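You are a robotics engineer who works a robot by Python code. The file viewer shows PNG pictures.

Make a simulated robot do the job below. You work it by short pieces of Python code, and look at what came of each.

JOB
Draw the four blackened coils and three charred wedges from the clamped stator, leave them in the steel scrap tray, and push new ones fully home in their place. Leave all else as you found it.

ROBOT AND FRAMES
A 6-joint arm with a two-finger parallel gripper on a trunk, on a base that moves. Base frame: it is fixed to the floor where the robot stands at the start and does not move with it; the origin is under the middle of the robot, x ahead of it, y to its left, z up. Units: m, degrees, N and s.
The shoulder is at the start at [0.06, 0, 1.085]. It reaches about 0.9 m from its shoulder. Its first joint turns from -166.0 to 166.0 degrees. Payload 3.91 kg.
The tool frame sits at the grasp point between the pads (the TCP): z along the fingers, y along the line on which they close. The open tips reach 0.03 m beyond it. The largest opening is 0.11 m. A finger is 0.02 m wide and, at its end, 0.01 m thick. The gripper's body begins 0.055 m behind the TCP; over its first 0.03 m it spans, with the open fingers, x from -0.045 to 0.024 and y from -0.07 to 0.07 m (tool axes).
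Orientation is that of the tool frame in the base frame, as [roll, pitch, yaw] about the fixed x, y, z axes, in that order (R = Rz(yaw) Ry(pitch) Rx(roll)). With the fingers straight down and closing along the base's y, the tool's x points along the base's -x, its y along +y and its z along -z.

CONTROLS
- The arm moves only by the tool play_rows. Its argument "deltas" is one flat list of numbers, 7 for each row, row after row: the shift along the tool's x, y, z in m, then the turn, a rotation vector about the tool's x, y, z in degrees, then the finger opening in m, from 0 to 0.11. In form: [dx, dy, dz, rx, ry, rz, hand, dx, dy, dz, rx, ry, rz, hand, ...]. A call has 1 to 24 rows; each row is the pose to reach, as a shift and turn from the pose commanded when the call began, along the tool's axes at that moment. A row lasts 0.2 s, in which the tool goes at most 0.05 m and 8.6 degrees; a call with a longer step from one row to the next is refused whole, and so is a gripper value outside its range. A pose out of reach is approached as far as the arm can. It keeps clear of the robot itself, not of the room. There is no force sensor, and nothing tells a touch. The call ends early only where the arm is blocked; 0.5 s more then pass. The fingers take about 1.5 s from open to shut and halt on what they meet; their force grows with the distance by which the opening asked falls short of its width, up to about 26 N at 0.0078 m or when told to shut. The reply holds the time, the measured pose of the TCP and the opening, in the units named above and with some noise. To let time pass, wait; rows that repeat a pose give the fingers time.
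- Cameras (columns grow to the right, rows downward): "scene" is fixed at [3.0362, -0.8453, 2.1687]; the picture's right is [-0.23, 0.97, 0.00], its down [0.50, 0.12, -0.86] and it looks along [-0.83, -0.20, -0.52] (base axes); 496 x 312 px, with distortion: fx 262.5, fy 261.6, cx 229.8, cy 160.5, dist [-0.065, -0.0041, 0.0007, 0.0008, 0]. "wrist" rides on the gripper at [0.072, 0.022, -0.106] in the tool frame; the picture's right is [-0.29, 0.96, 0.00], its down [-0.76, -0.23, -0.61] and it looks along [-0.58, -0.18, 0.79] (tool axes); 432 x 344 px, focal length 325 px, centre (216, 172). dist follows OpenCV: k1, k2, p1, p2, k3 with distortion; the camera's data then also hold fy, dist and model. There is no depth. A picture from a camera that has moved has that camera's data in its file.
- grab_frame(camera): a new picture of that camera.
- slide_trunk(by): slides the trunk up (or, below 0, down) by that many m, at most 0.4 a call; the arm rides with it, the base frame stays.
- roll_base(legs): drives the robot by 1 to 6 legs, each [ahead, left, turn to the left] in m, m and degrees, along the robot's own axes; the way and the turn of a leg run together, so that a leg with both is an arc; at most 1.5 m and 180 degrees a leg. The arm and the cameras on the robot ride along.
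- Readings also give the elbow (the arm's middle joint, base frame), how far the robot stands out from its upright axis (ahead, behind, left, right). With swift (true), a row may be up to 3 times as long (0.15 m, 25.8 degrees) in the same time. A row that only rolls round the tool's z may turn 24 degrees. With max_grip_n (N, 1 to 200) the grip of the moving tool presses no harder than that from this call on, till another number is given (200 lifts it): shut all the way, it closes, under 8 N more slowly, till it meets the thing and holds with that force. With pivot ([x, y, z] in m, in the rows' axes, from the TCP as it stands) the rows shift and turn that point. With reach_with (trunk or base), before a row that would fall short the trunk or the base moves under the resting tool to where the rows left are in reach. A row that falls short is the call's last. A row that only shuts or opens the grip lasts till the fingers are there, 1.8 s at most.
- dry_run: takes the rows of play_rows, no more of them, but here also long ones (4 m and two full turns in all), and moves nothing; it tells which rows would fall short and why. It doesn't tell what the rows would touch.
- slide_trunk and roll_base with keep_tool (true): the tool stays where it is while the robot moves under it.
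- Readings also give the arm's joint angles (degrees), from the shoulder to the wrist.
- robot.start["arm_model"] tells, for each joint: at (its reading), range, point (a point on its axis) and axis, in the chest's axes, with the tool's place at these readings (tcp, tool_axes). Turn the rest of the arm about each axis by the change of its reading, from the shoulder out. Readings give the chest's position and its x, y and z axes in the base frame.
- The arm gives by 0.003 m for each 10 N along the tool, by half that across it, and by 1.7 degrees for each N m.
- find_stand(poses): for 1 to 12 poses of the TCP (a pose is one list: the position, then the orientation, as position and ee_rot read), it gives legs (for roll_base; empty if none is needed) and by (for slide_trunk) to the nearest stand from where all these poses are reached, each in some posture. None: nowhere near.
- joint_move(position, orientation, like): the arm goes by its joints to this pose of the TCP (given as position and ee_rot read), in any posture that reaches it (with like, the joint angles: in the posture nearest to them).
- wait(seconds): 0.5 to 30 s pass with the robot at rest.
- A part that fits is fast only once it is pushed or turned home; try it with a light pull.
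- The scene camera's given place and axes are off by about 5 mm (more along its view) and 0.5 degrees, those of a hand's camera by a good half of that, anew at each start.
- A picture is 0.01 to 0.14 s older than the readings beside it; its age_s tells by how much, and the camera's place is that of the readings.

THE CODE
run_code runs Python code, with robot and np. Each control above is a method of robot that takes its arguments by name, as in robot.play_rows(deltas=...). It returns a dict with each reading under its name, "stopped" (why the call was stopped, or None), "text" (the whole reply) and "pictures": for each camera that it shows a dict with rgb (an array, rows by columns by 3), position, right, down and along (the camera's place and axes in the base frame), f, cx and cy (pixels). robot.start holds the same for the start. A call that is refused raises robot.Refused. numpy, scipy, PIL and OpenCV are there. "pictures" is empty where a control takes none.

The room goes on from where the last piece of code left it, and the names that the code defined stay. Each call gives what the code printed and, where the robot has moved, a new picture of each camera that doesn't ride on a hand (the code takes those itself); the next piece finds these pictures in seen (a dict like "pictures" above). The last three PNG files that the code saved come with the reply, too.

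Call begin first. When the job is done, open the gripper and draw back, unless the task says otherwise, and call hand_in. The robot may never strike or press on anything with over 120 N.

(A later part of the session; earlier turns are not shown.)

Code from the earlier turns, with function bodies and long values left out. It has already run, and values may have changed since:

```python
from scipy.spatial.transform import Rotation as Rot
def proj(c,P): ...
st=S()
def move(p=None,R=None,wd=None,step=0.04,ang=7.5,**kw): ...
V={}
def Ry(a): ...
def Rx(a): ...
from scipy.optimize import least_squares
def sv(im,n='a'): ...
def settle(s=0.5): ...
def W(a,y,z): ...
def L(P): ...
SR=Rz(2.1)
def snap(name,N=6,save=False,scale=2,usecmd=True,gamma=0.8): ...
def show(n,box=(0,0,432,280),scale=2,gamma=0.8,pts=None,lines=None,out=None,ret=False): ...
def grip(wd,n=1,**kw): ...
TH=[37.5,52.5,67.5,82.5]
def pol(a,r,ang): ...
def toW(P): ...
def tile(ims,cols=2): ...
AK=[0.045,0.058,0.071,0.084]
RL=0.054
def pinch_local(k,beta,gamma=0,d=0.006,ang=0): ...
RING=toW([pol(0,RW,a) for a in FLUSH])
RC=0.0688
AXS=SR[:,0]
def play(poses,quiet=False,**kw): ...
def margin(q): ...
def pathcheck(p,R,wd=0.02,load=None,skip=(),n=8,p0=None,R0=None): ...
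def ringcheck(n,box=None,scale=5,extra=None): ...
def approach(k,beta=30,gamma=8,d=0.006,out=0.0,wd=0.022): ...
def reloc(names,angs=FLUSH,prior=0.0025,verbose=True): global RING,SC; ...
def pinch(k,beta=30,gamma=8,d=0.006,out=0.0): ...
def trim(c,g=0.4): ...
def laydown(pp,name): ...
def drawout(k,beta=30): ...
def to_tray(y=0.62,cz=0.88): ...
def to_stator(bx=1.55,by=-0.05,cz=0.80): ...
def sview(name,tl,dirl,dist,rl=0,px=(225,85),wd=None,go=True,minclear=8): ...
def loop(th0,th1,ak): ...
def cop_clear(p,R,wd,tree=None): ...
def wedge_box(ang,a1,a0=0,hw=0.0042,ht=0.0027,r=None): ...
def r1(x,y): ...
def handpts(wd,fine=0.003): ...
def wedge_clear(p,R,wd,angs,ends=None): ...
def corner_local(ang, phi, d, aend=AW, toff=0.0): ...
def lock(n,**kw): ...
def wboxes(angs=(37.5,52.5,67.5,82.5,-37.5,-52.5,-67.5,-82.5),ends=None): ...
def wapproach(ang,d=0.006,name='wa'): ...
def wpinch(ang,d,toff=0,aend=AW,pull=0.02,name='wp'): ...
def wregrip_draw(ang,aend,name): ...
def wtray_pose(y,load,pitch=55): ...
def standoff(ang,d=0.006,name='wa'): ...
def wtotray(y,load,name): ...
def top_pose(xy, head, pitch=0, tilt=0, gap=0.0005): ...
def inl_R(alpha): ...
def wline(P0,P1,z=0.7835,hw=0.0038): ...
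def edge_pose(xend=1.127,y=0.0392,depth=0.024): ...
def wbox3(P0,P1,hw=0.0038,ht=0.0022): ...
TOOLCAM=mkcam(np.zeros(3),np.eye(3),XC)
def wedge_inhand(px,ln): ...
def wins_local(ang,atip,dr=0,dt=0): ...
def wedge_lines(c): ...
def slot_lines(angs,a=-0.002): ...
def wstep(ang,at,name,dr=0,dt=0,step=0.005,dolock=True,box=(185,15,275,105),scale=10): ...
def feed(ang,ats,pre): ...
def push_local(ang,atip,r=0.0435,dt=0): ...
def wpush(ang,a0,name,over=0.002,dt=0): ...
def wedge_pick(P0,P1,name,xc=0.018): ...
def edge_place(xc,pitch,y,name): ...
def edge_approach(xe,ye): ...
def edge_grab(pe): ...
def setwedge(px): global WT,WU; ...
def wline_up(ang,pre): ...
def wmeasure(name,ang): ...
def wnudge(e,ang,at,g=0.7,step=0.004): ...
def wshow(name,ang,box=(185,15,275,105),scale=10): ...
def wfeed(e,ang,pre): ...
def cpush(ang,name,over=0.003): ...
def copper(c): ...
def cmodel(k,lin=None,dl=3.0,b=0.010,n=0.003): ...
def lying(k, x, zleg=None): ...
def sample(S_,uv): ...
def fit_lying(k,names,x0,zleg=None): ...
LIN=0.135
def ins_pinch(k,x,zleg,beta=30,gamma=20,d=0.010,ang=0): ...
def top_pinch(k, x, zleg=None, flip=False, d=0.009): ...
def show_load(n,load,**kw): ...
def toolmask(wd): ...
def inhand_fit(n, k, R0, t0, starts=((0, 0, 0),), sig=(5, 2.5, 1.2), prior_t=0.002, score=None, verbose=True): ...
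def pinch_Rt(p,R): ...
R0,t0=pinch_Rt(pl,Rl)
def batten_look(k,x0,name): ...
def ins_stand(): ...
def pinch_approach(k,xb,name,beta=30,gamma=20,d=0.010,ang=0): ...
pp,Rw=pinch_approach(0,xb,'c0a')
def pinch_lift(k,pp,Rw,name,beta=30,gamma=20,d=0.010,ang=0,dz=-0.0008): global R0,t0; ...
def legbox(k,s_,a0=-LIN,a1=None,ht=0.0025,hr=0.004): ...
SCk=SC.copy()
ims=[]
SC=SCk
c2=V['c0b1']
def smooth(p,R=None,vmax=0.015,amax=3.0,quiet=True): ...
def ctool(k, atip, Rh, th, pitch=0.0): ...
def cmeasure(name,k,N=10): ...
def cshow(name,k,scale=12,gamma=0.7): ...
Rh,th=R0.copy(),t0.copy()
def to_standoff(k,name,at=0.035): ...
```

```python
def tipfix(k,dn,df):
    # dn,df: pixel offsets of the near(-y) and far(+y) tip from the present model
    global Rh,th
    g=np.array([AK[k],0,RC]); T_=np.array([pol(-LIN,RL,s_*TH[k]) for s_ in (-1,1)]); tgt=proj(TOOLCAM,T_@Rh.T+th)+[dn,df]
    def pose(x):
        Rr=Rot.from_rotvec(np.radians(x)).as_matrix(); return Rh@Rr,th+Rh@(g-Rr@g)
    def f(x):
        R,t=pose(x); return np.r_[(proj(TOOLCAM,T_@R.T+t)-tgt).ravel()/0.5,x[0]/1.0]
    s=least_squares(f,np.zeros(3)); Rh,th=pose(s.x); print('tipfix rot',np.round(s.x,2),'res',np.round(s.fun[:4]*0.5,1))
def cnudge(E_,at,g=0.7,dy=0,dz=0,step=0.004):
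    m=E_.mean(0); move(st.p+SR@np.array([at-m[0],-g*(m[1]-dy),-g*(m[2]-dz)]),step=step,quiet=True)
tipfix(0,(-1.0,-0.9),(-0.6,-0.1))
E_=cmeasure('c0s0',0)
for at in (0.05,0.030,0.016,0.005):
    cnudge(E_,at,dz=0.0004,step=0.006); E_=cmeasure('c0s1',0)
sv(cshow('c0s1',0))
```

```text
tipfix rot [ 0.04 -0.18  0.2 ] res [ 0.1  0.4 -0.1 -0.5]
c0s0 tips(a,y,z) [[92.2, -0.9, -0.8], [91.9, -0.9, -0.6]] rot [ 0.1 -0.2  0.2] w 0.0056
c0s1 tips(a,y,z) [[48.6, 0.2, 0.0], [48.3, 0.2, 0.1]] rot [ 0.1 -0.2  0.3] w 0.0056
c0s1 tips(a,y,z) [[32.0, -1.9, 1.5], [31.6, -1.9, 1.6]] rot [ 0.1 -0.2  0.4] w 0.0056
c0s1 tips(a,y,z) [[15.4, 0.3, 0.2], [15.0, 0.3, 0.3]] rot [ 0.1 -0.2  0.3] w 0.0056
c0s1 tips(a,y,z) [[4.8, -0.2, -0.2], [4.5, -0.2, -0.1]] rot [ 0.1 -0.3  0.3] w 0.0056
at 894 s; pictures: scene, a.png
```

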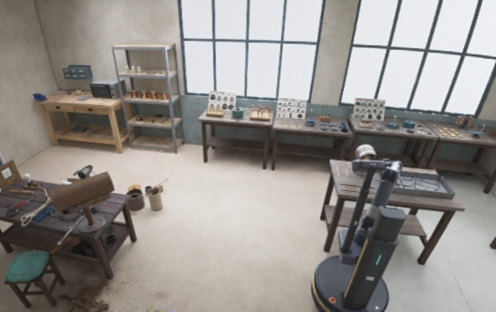

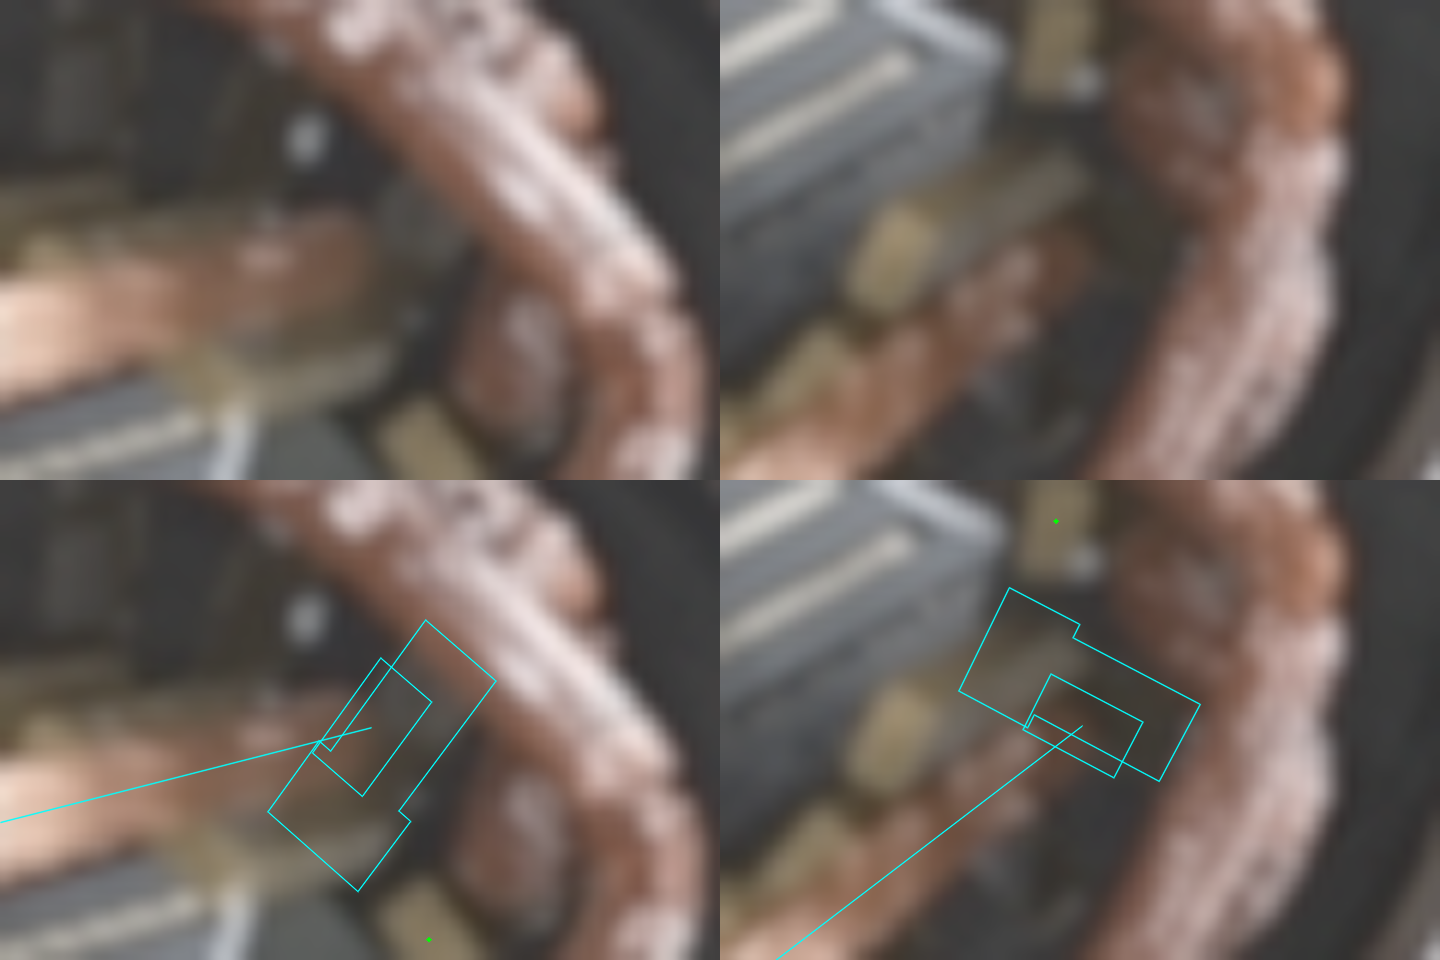

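```python
cnudge(E_,0.003,g=1,dz=0.0008,step=0.002); E_=cmeasure('c0s2',0)
cnudge(E_,-0.008,g=0.5,dz=0.0008,step=0.0015); E_=cmeasure('c0s3',0); print('dev',np.round((L(V['c0s3']['tp'])+L(V['c0s3']['kp']))*500-L(st.p)*1e3,1))
ld=cmodel(0)@Rh.T+th
sv(tile([show_load(n,ld,box=(150,20,350,150),scale=5) for n in ('c0s2','c0s3')]),'b'); sv(cshow('c0s3',0))
```

```text
c0s2 tips(a,y,z) [[4.1, 0.8, 0.8], [3.8, 0.8, 0.9]] rot [ 0.1 -0.2  0.3] w 0.0056
c0s3 tips(a,y,z) [[-3.5, -1.9, 3.4], [-4.5, -2.0, 3.5]] rot [ 0.  -0.3  0.9] w 0.0056
dev [ 5.9 -0.2  3.6]
at 898 s; pictures: scene, b.png, a.png
```

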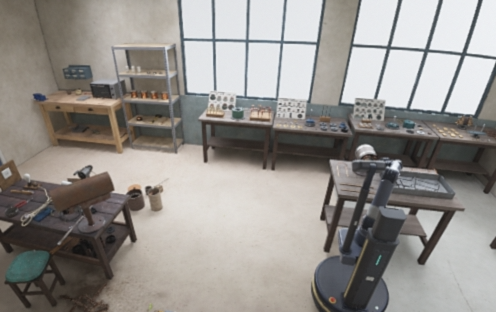

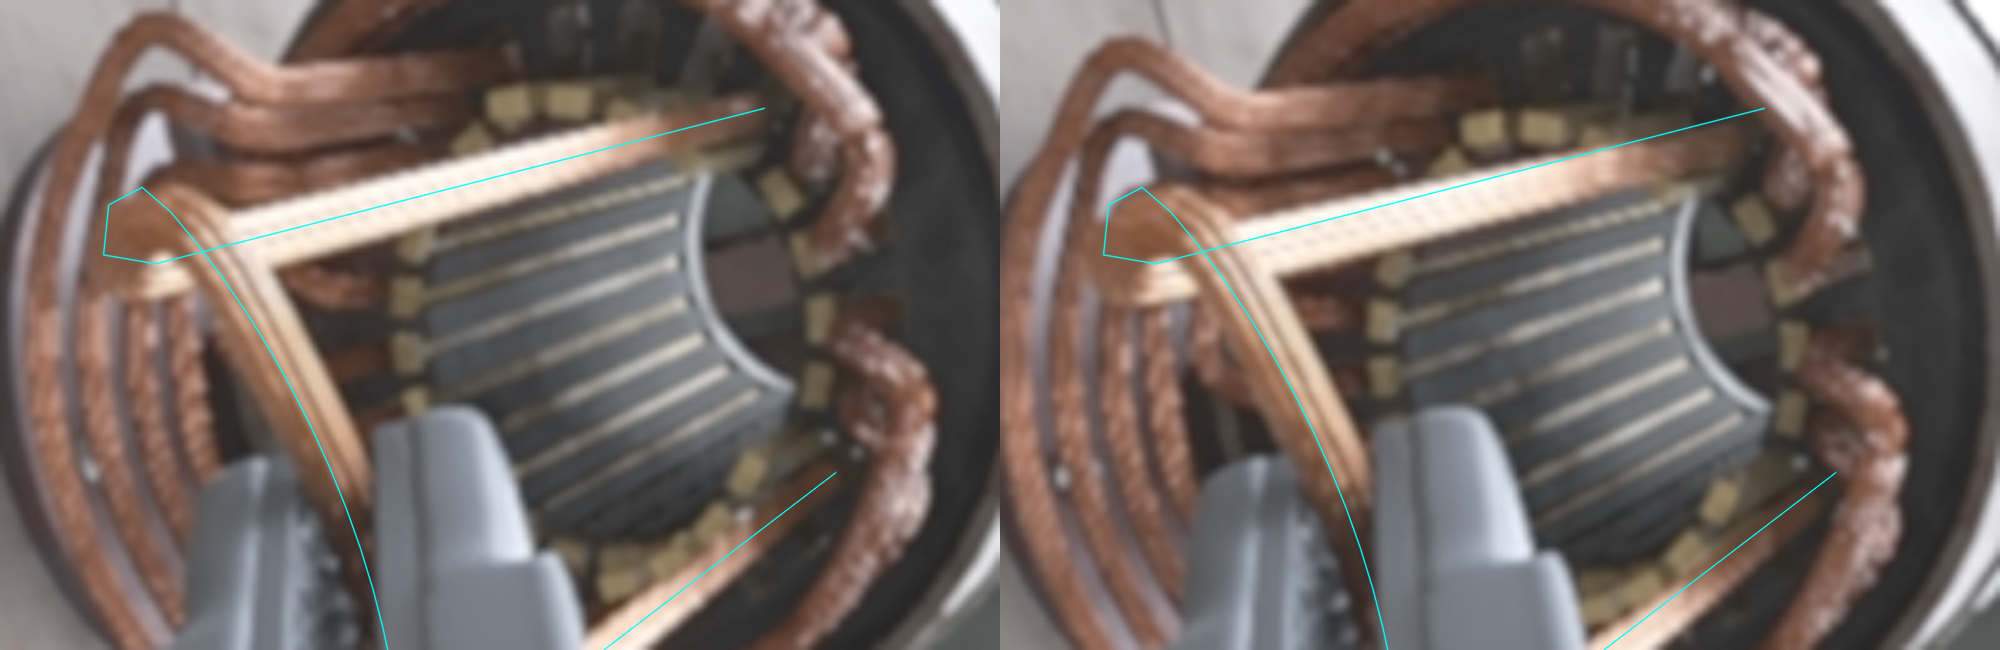

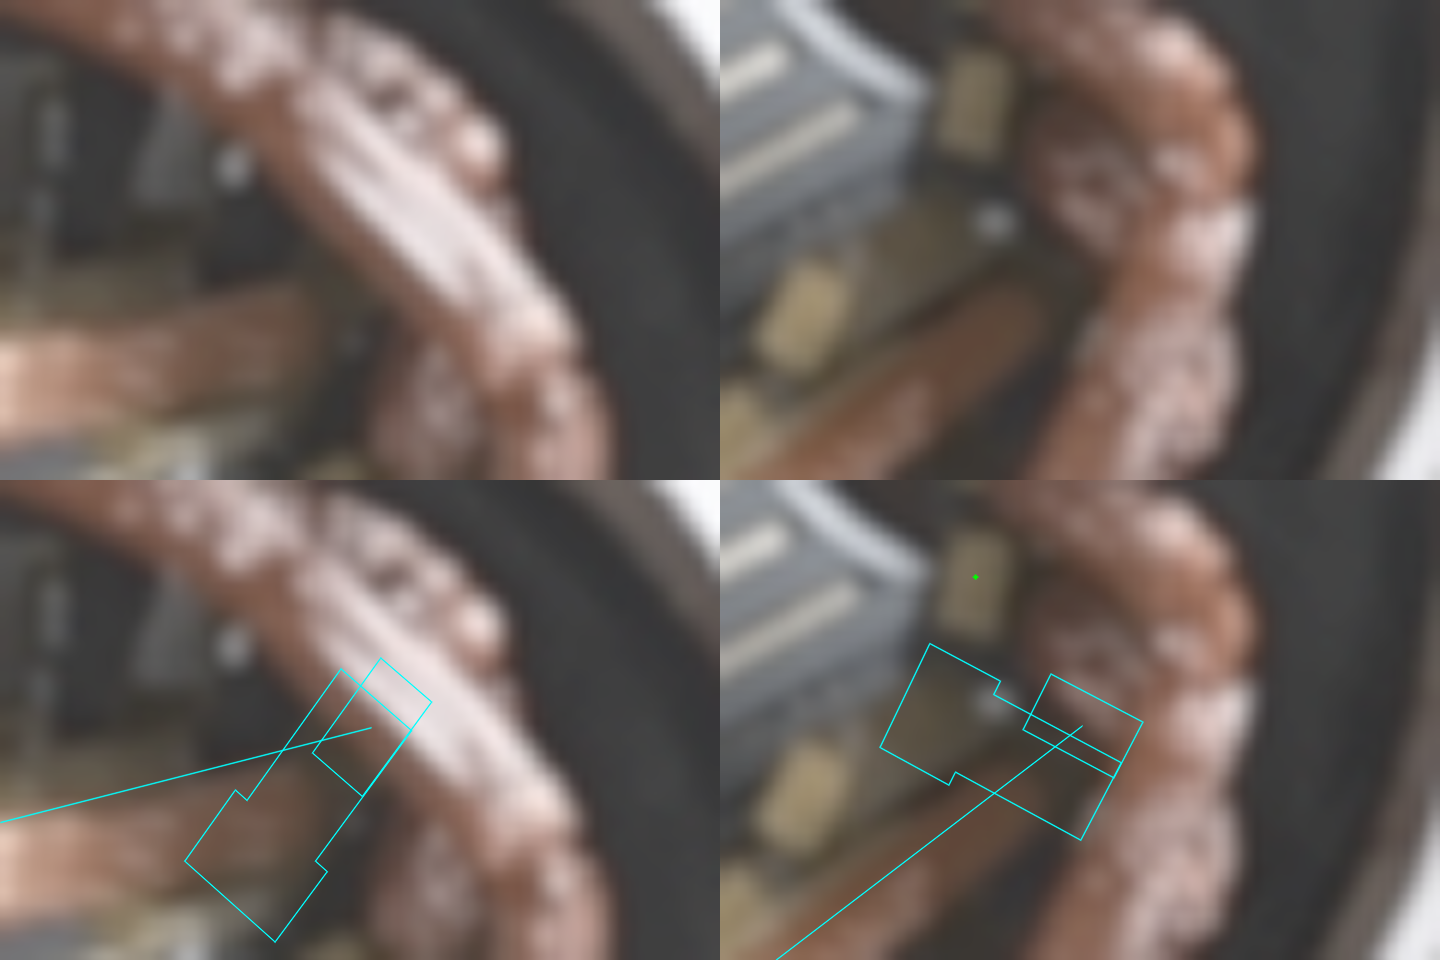

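```python
def enh(name,box,scale,lines=None,pts=None,mode='rg'):
    c=V[name]; a=c['f32']
    if mode=='rg':
        s=np.clip((a[...,0]-a[...,1])/(a[...,0]+15)/0.33,0,1); g=np.clip(a.mean(2)/130,0,1)**0.8
        im=np.stack([np.clip(s*1.0+0.0*g,0,1),np.clip(s*0.55+g*0.35,0,1),g*0.6],2)
    else: im=np.clip((a-25)/110,0,1)**0.8
    V['_e']=dict(c); V['_e']['rgb']=(im*255).astype(np.uint8)
    return show('_e',box=box,scale=scale,gamma=1,lines=lines,pts=pts,ret=True)
def cshow(name,k,scale=14,mode='st',half=(22,16)):
    c=V[name]; ims=[]
    for ov in (0,1):
        for s_ in (-1,1):
            Ls_=[(l@Rh.T+th)@c['R'].T+c['P'] for l in legbox(k,s_)]; u,v=np.round(proj(c,Ls_[1][0])[0]).astype(int)
            bx=(u-half[0],v-half[1],u+half[0],v+half[1])
            if ov: ims.append(enh(name,bx,scale,Ls_+slot_lines([s_*TH[k]]),RING,'rg'))
            else: ims.append(enh(name,bx,scale,None,None,mode))
    return tile(ims,2)
move(st.p+AXS*0.022,step=0.003,quiet=True); E_=cmeasure('c0s4',0,N=16); sv(cshow('c0s4',0))
```

```text
c0s4 tips(a,y,z) [[12.1, 0.1, 0.6], [11.7, 0.1, 0.6]] rot [ 0.  -0.3  0.3] w 0.0056
at 901 s; pictures: scene, a.png
```

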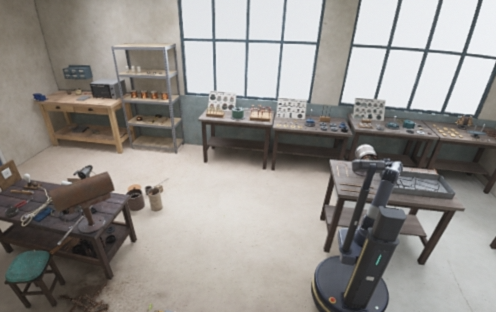

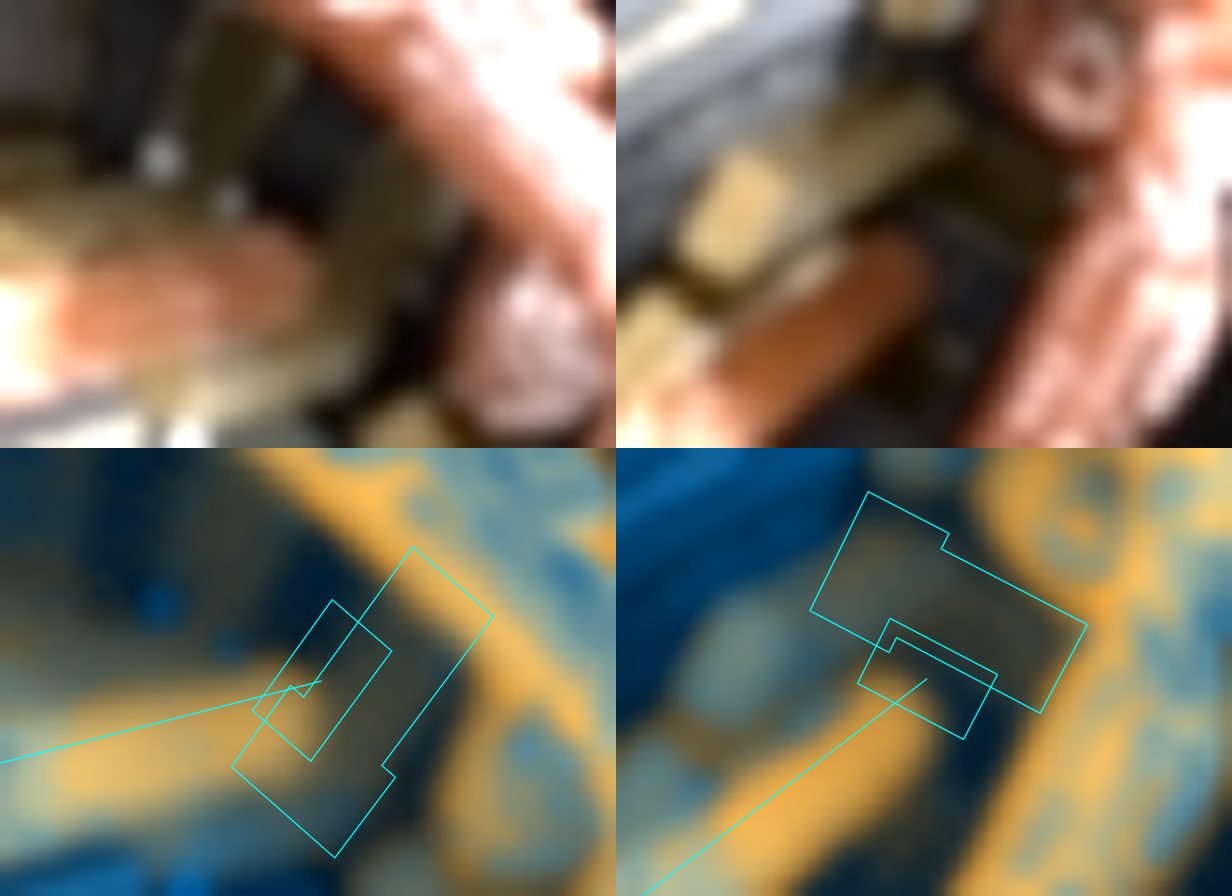

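```python
tipfix(0,(-3.3,3.0),(-2.6,3.4)); E_=cmeasure('c0s4',0)
cnudge(E_,0.010,g=0.9,step=0.002); E_=cmeasure('c0s5',0)
cnudge(E_,0.006,g=0.7,step=0.002); E_=cmeasure('c0s5',0,N=16); sv(cshow('c0s5',0))
```

```text
tipfix rot [ 0.38 -0.97 -0.6 ] res [ 0.2  0.5 -0.2 -0.6]
c0s4 tips(a,y,z) [[12.6, 2.1, -2.3], [13.0, 2.1, -1.9]] rot [ 0.4 -1.2 -0.3] w 0.0056
c0s5 tips(a,y,z) [[9.4, 1.4, -0.6], [9.8, 1.4, 0.0]] rot [ 0.5 -1.2 -0.3] w 0.0056
c0s5 tips(a,y,z) [[3.8, -0.6, -1.3], [4.1, -0.6, -0.7]] rot [ 0.5 -1.2 -0.3] w 0.0056
at 904 s; pictures: scene, a.png
```

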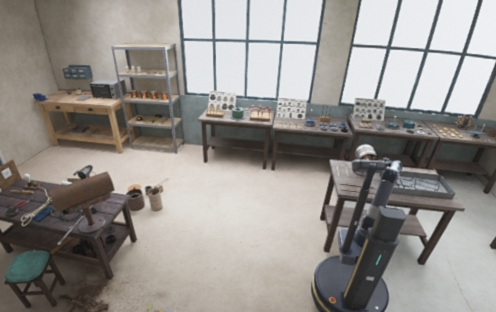

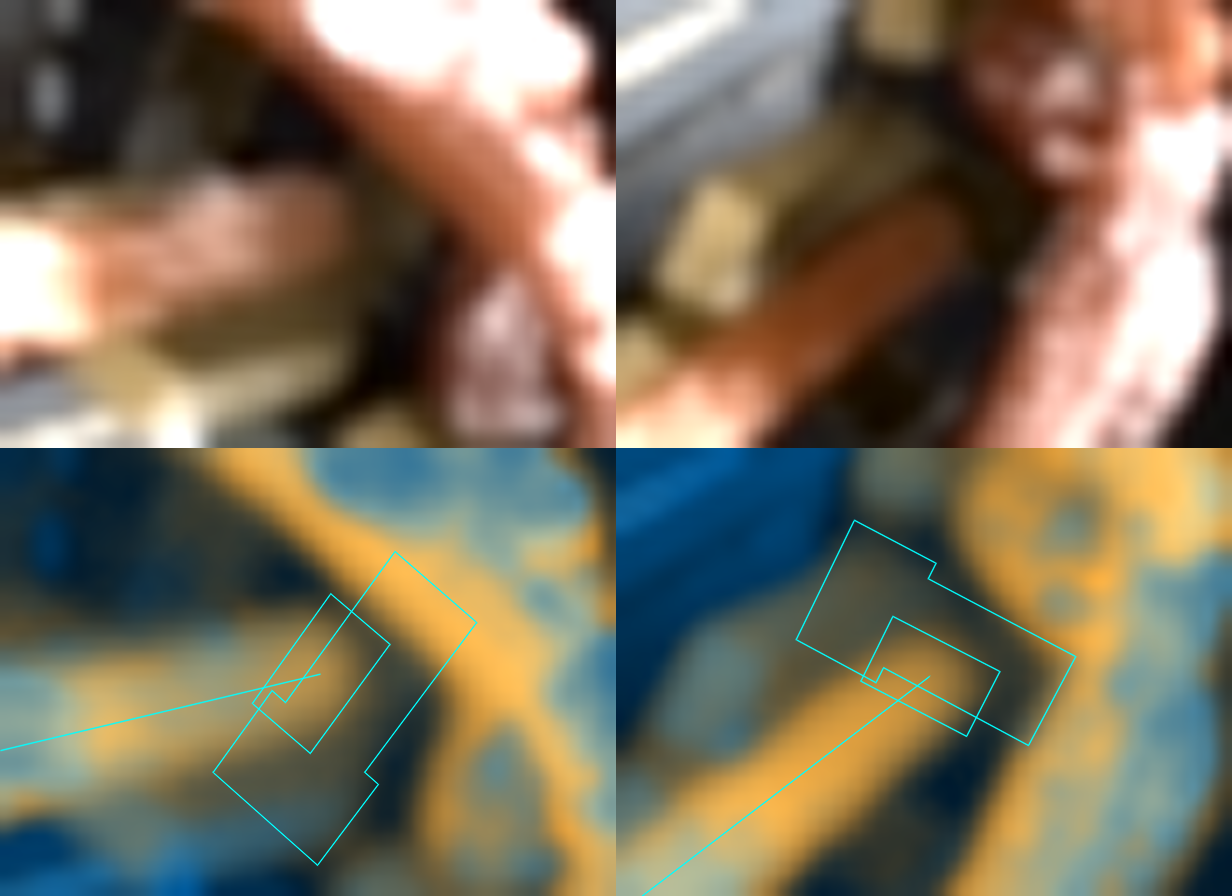

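```python
import inspect
cnudge(E_,0.003,g=1,dz=0.0007)
E_=cmeasure('c0s6',0); sv(cshow('c0s6',0),'a'); show('c0s6',scale=3,out='b')
```

```text
c0s6 tips(a,y,z) [[4.3, 0.4, 0.6], [4.8, 0.4, 1.2]] rot [ 0.5 -1.2 -0.4] w 0.0056
at 904 s; pictures: scene, a.png, b.png
```

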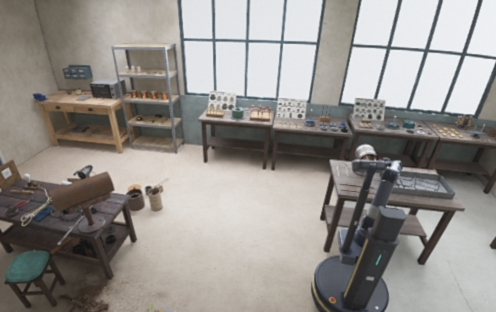

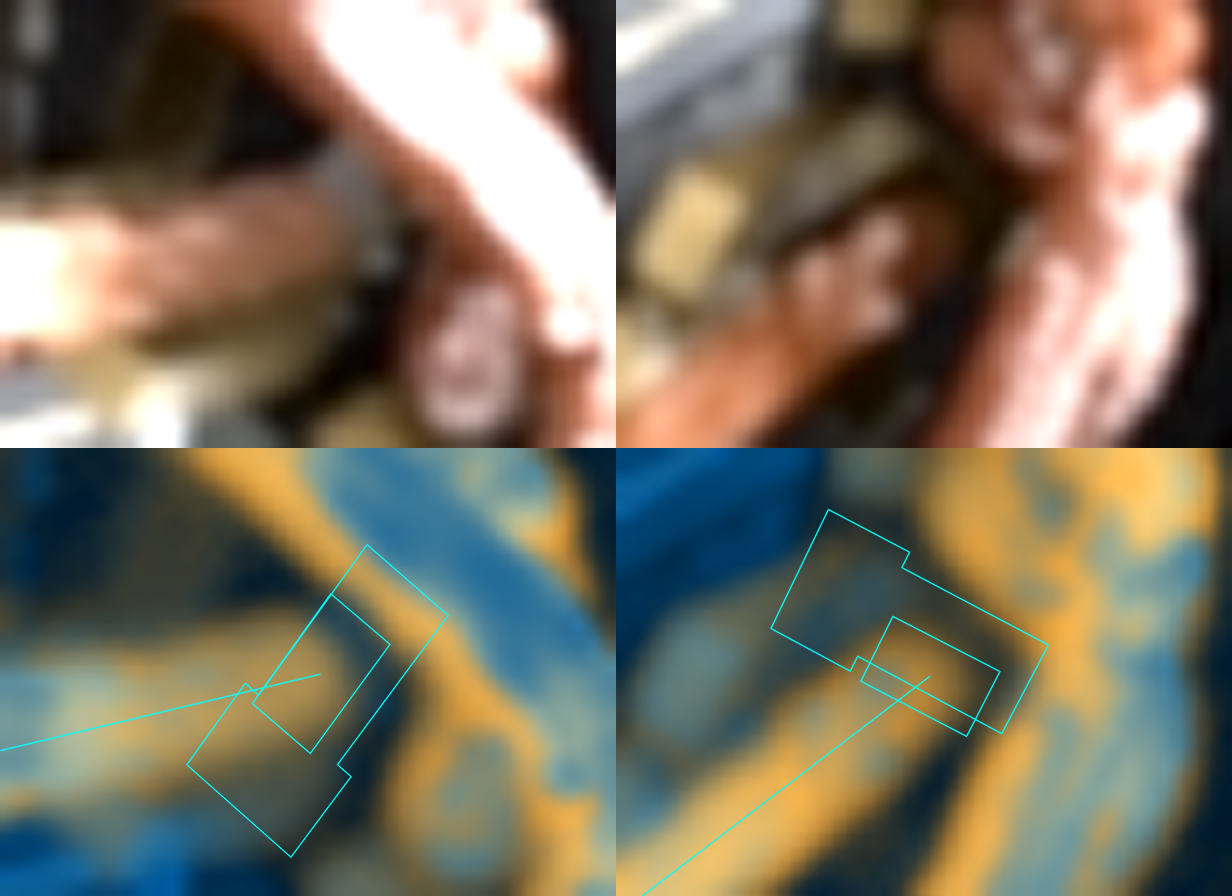

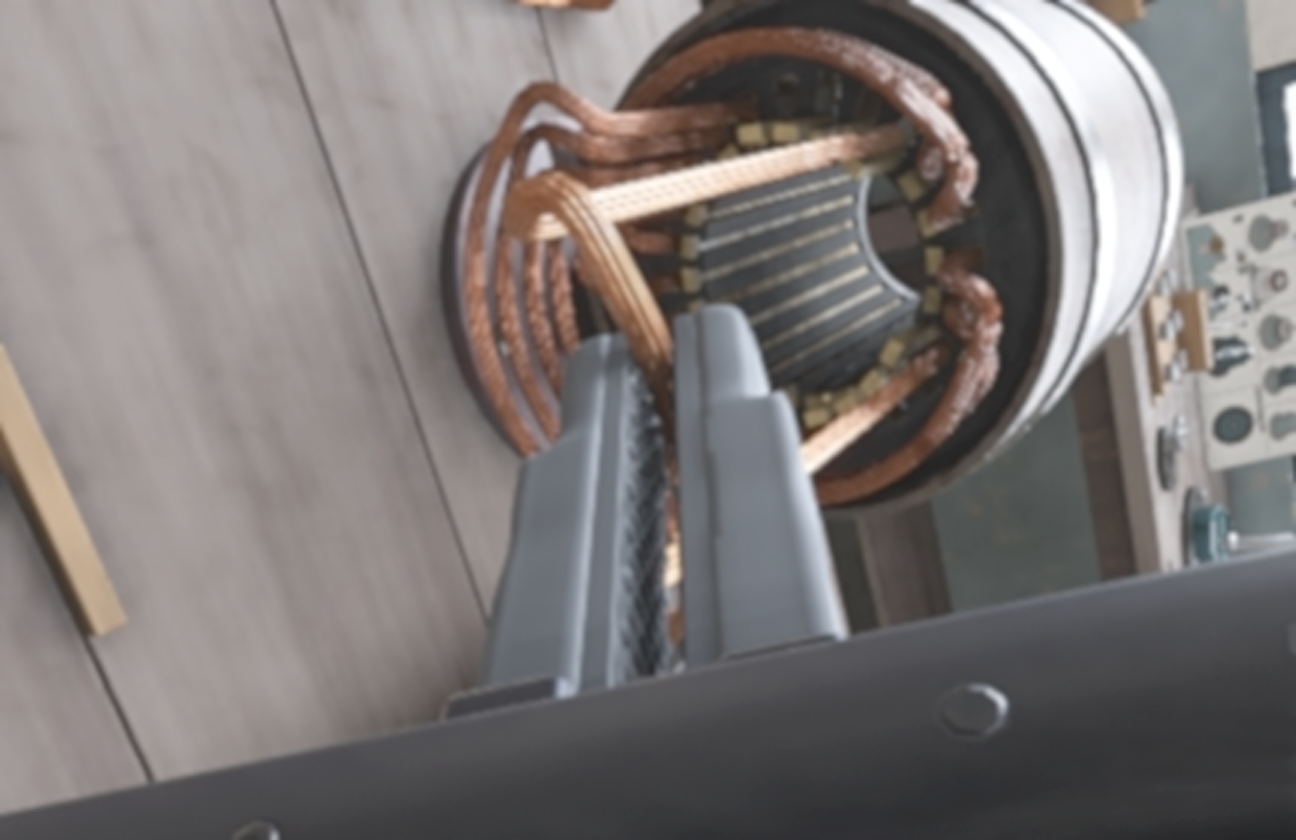

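```python
def feed(d,name,k,step=0.0015,dy=0,dz=0):
    p0=st.p.copy(); move(st.p+SR@np.array([-d,dy,dz]),step=step,quiet=True)
    devs=[]
    for i in range(3):
        r=settle(); devs.append(SR.T@(np.array(r['position'])-st.p))
    print('dev mm',np.round(np.mean(devs,0)*1e3,1),'w',r['width'])
    return cmeasure(name,k)
E_=feed(0.007,'c0s7',0); sv(cshow('c0s7',0),'a')
ld=cmodel(0)@Rh.T+th
sv(tile([show_load(n,ld,box=(120,10,360,200),scale=4) for n in ('c0s6','c0s7')]),'b')
```

```text
dev mm [-1.2  1.1 -1. ] w 0.0056
c0s7 tips(a,y,z) [[-3.0, 1.1, 1.3], [-2.7, 1.1, 1.8]] rot [ 0.5 -1.2 -0.3] w 0.0056
at 908 s; pictures: scene, a.png, b.png
```

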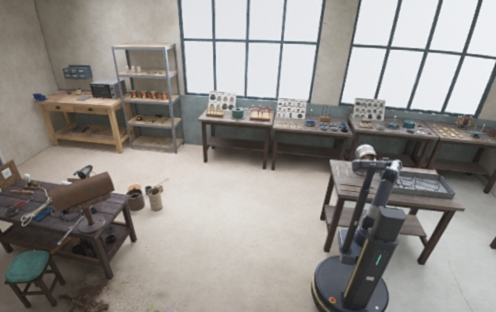

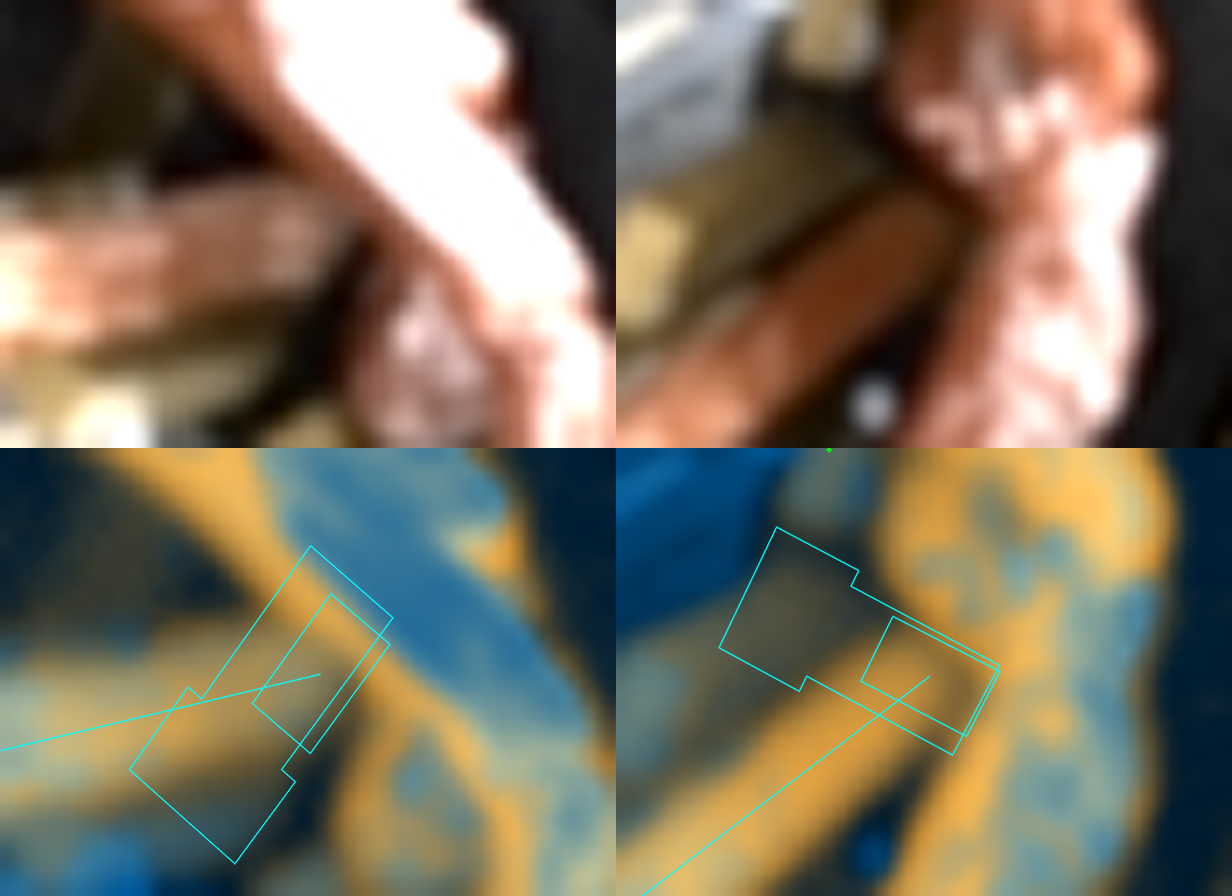

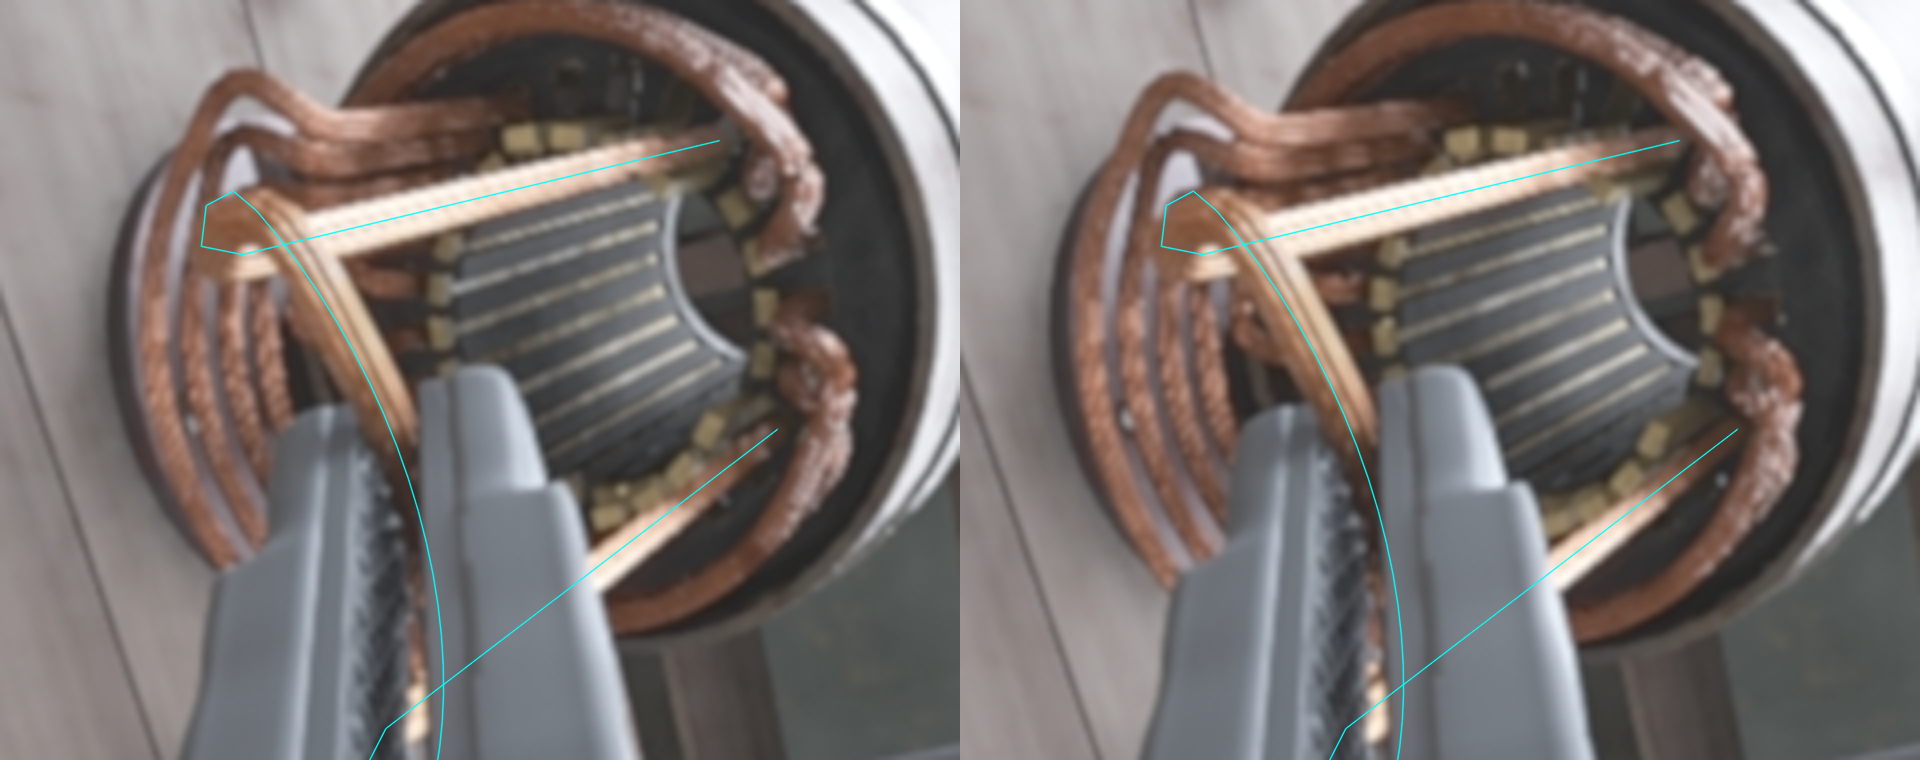

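```python
E_=feed(0.009,'c0s8',0,dy=-0.0004,dz=-0.0004); sv(cshow('c0s8',0),'a')
sv(tile([show_load(n,ld,box=(120,10,360,200),scale=4) for n in ('c0s7','c0s8')]),'b')
```

```text
dev mm [-0.5  2.   0.3] w 0.0056
c0s8 tips(a,y,z) [[-8.5, -0.6, 2.6], [-8.0, -0.6, 3.3]] rot [ 0.6 -1.1 -0.4] w 0.0056
at 911 s; pictures: scene, a.png, b.png
```

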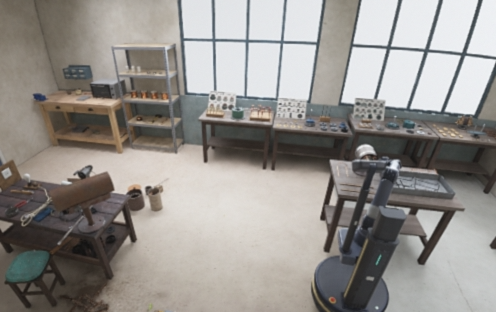

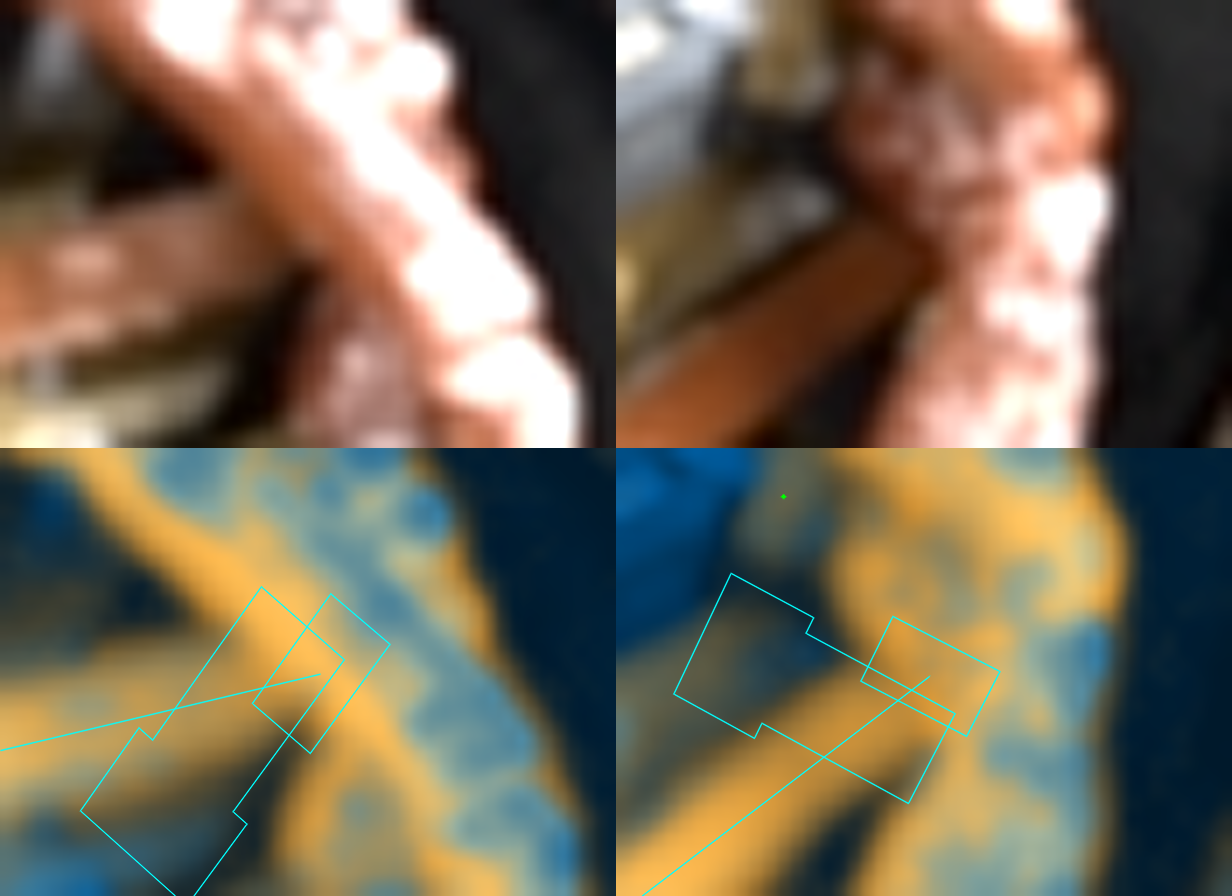

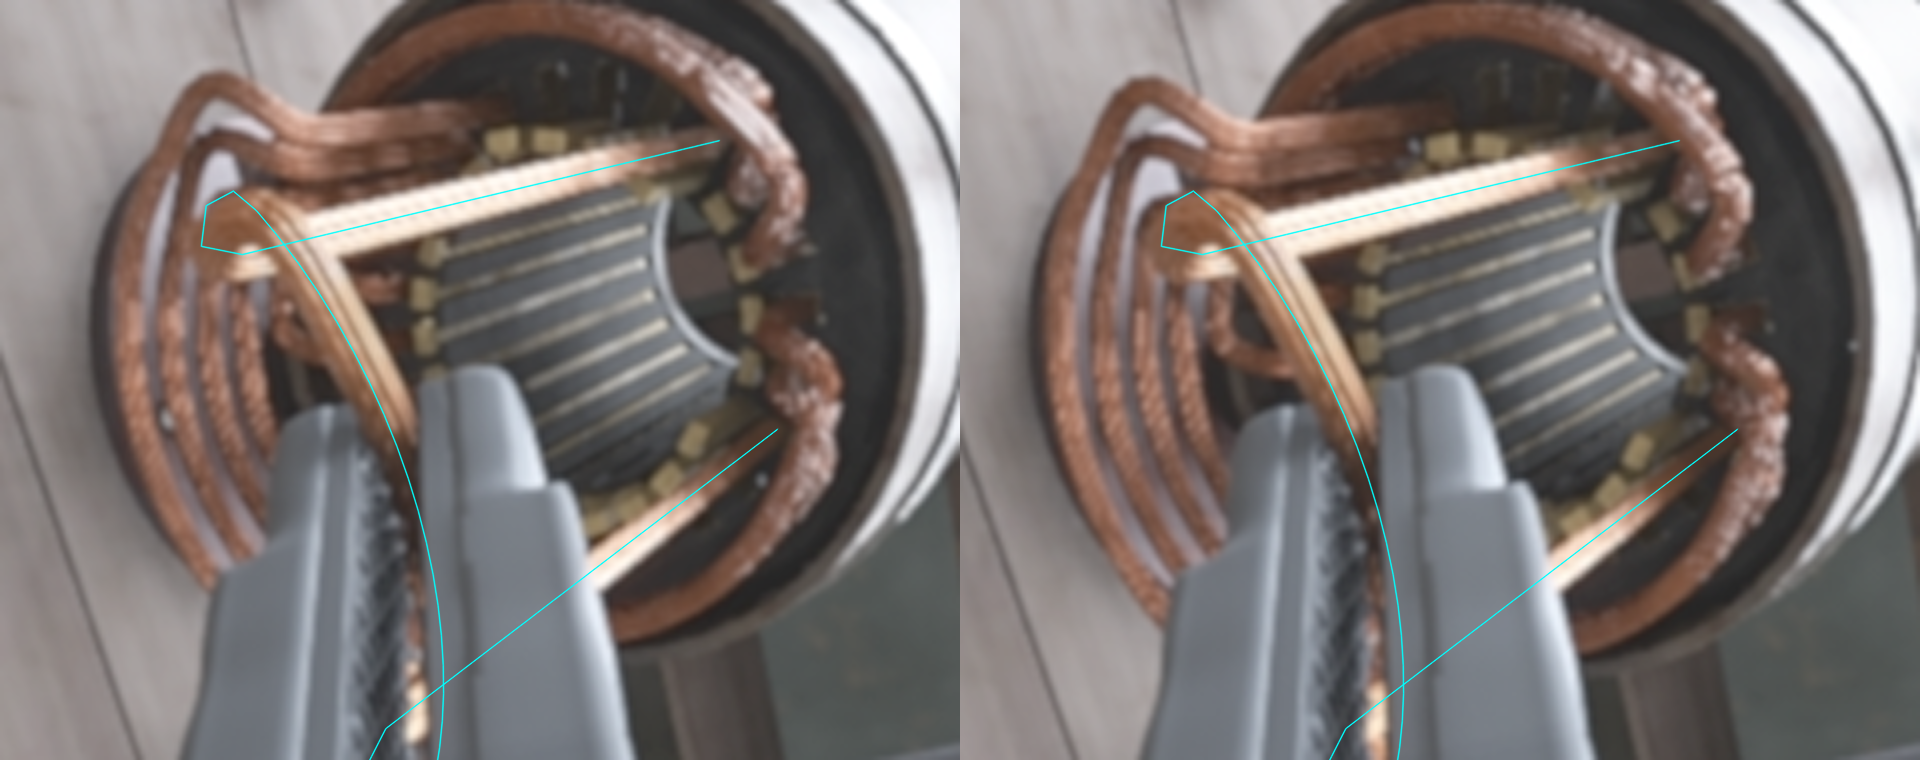

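```python
def crown_now(name,k):
    c=V[name]; return L(c['P']+c['R']@(Rh@np.array([AK[k],0,RC])+th))-[0,0,RC]
for n in ('c0s6','c0s7','c0s8'): print(n,np.round(crown_now(n,0)*1e3,1))
E_=feed(0.015,'c0s9',0,step=0.002,dy=0.0,dz=-0.0012); print(np.round(crown_now('c0s9',0)*1e3,1))
sv(tile([show_load(n,ld,box=(120,10,360,200),scale=4) for n in ('c0s8','c0s9')]),'b')
```

```text
c0s6 [187.1  -2.    6.9]
c0s7 [179.9  -2.1   6.5]
c0s8 [171.2  -2.2   6.5]
dev mm [0.2 0.7 0.5] w 0.0056
c0s9 tips(a,y,z) [[-25.8, -0.8, 0.3], [-25.3, -0.8, 0.9]] rot [ 0.5 -1.1 -0.4] w 0.0056
[153.9  -2.3   4. ]
at 915 s; pictures: scene, b.png
```

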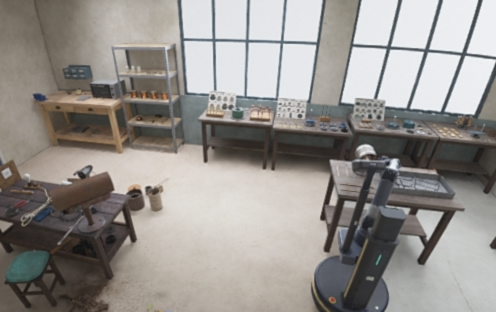

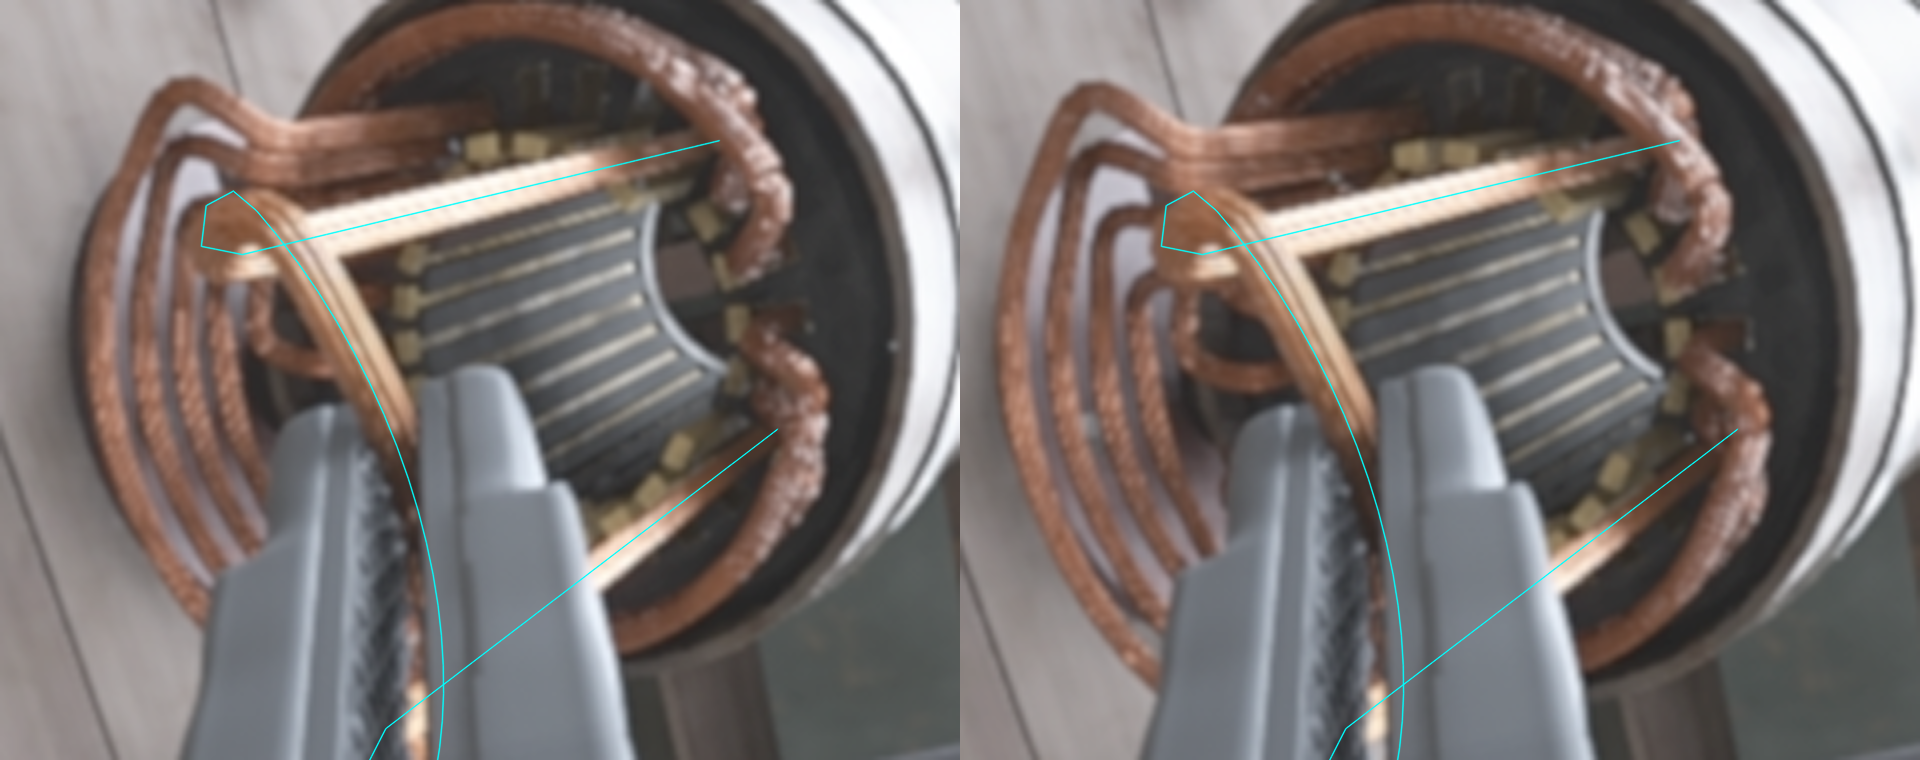

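```python
def cfeed(E_,name0,k,d,name,g=0.6,step=0.003):
    # feed by d while steering the held coil toward the ideal pose
    c=V[name0]; cr=crown_now(name0,k); Rc=SR.T@c['R']@Rh; rv=Rot.from_matrix(Rc).as_rotvec()
    dR=SR@Rot.from_rotvec(-g*rv).as_matrix()@SR.T; gw=st.p+st.R@(Rh@np.array([AK[k],0,RC])+th)
    p=gw+dR@(st.p-gw)+SR@np.array([-d,-g*cr[1],-g*cr[2]])
    move(p,dR@st.R,step=step,quiet=True); devs=[]
    for i in range(2):
        r=settle(); devs.append(SR.T@(np.array(r['position'])-st.p))
    print('dev mm',np.round(np.mean(devs,0)*1e3,1))
    E2=cmeasure(name,k); print('crown',np.round(crown_now(name,k)*1e3,1)); return E2
E_=cfeed(E_,'c0s9',0,0.025,'c0s10')
sv(tile([show_load(n,ld,box=(120,10,360,220),scale=4) for n in ('c0s9','c0s10')]),'b')
```

```text
dev mm [-2.   0.6 -0.3]
c0s10 tips(a,y,z) [[-53.9, 1.2, -1.9], [-53.7, 1.2, -1.9]] rot [ 0.  -0.9 -0.2] w 0.0056
crown [125.8   0.5   0.8]
at 919 s; pictures: scene, b.png
```

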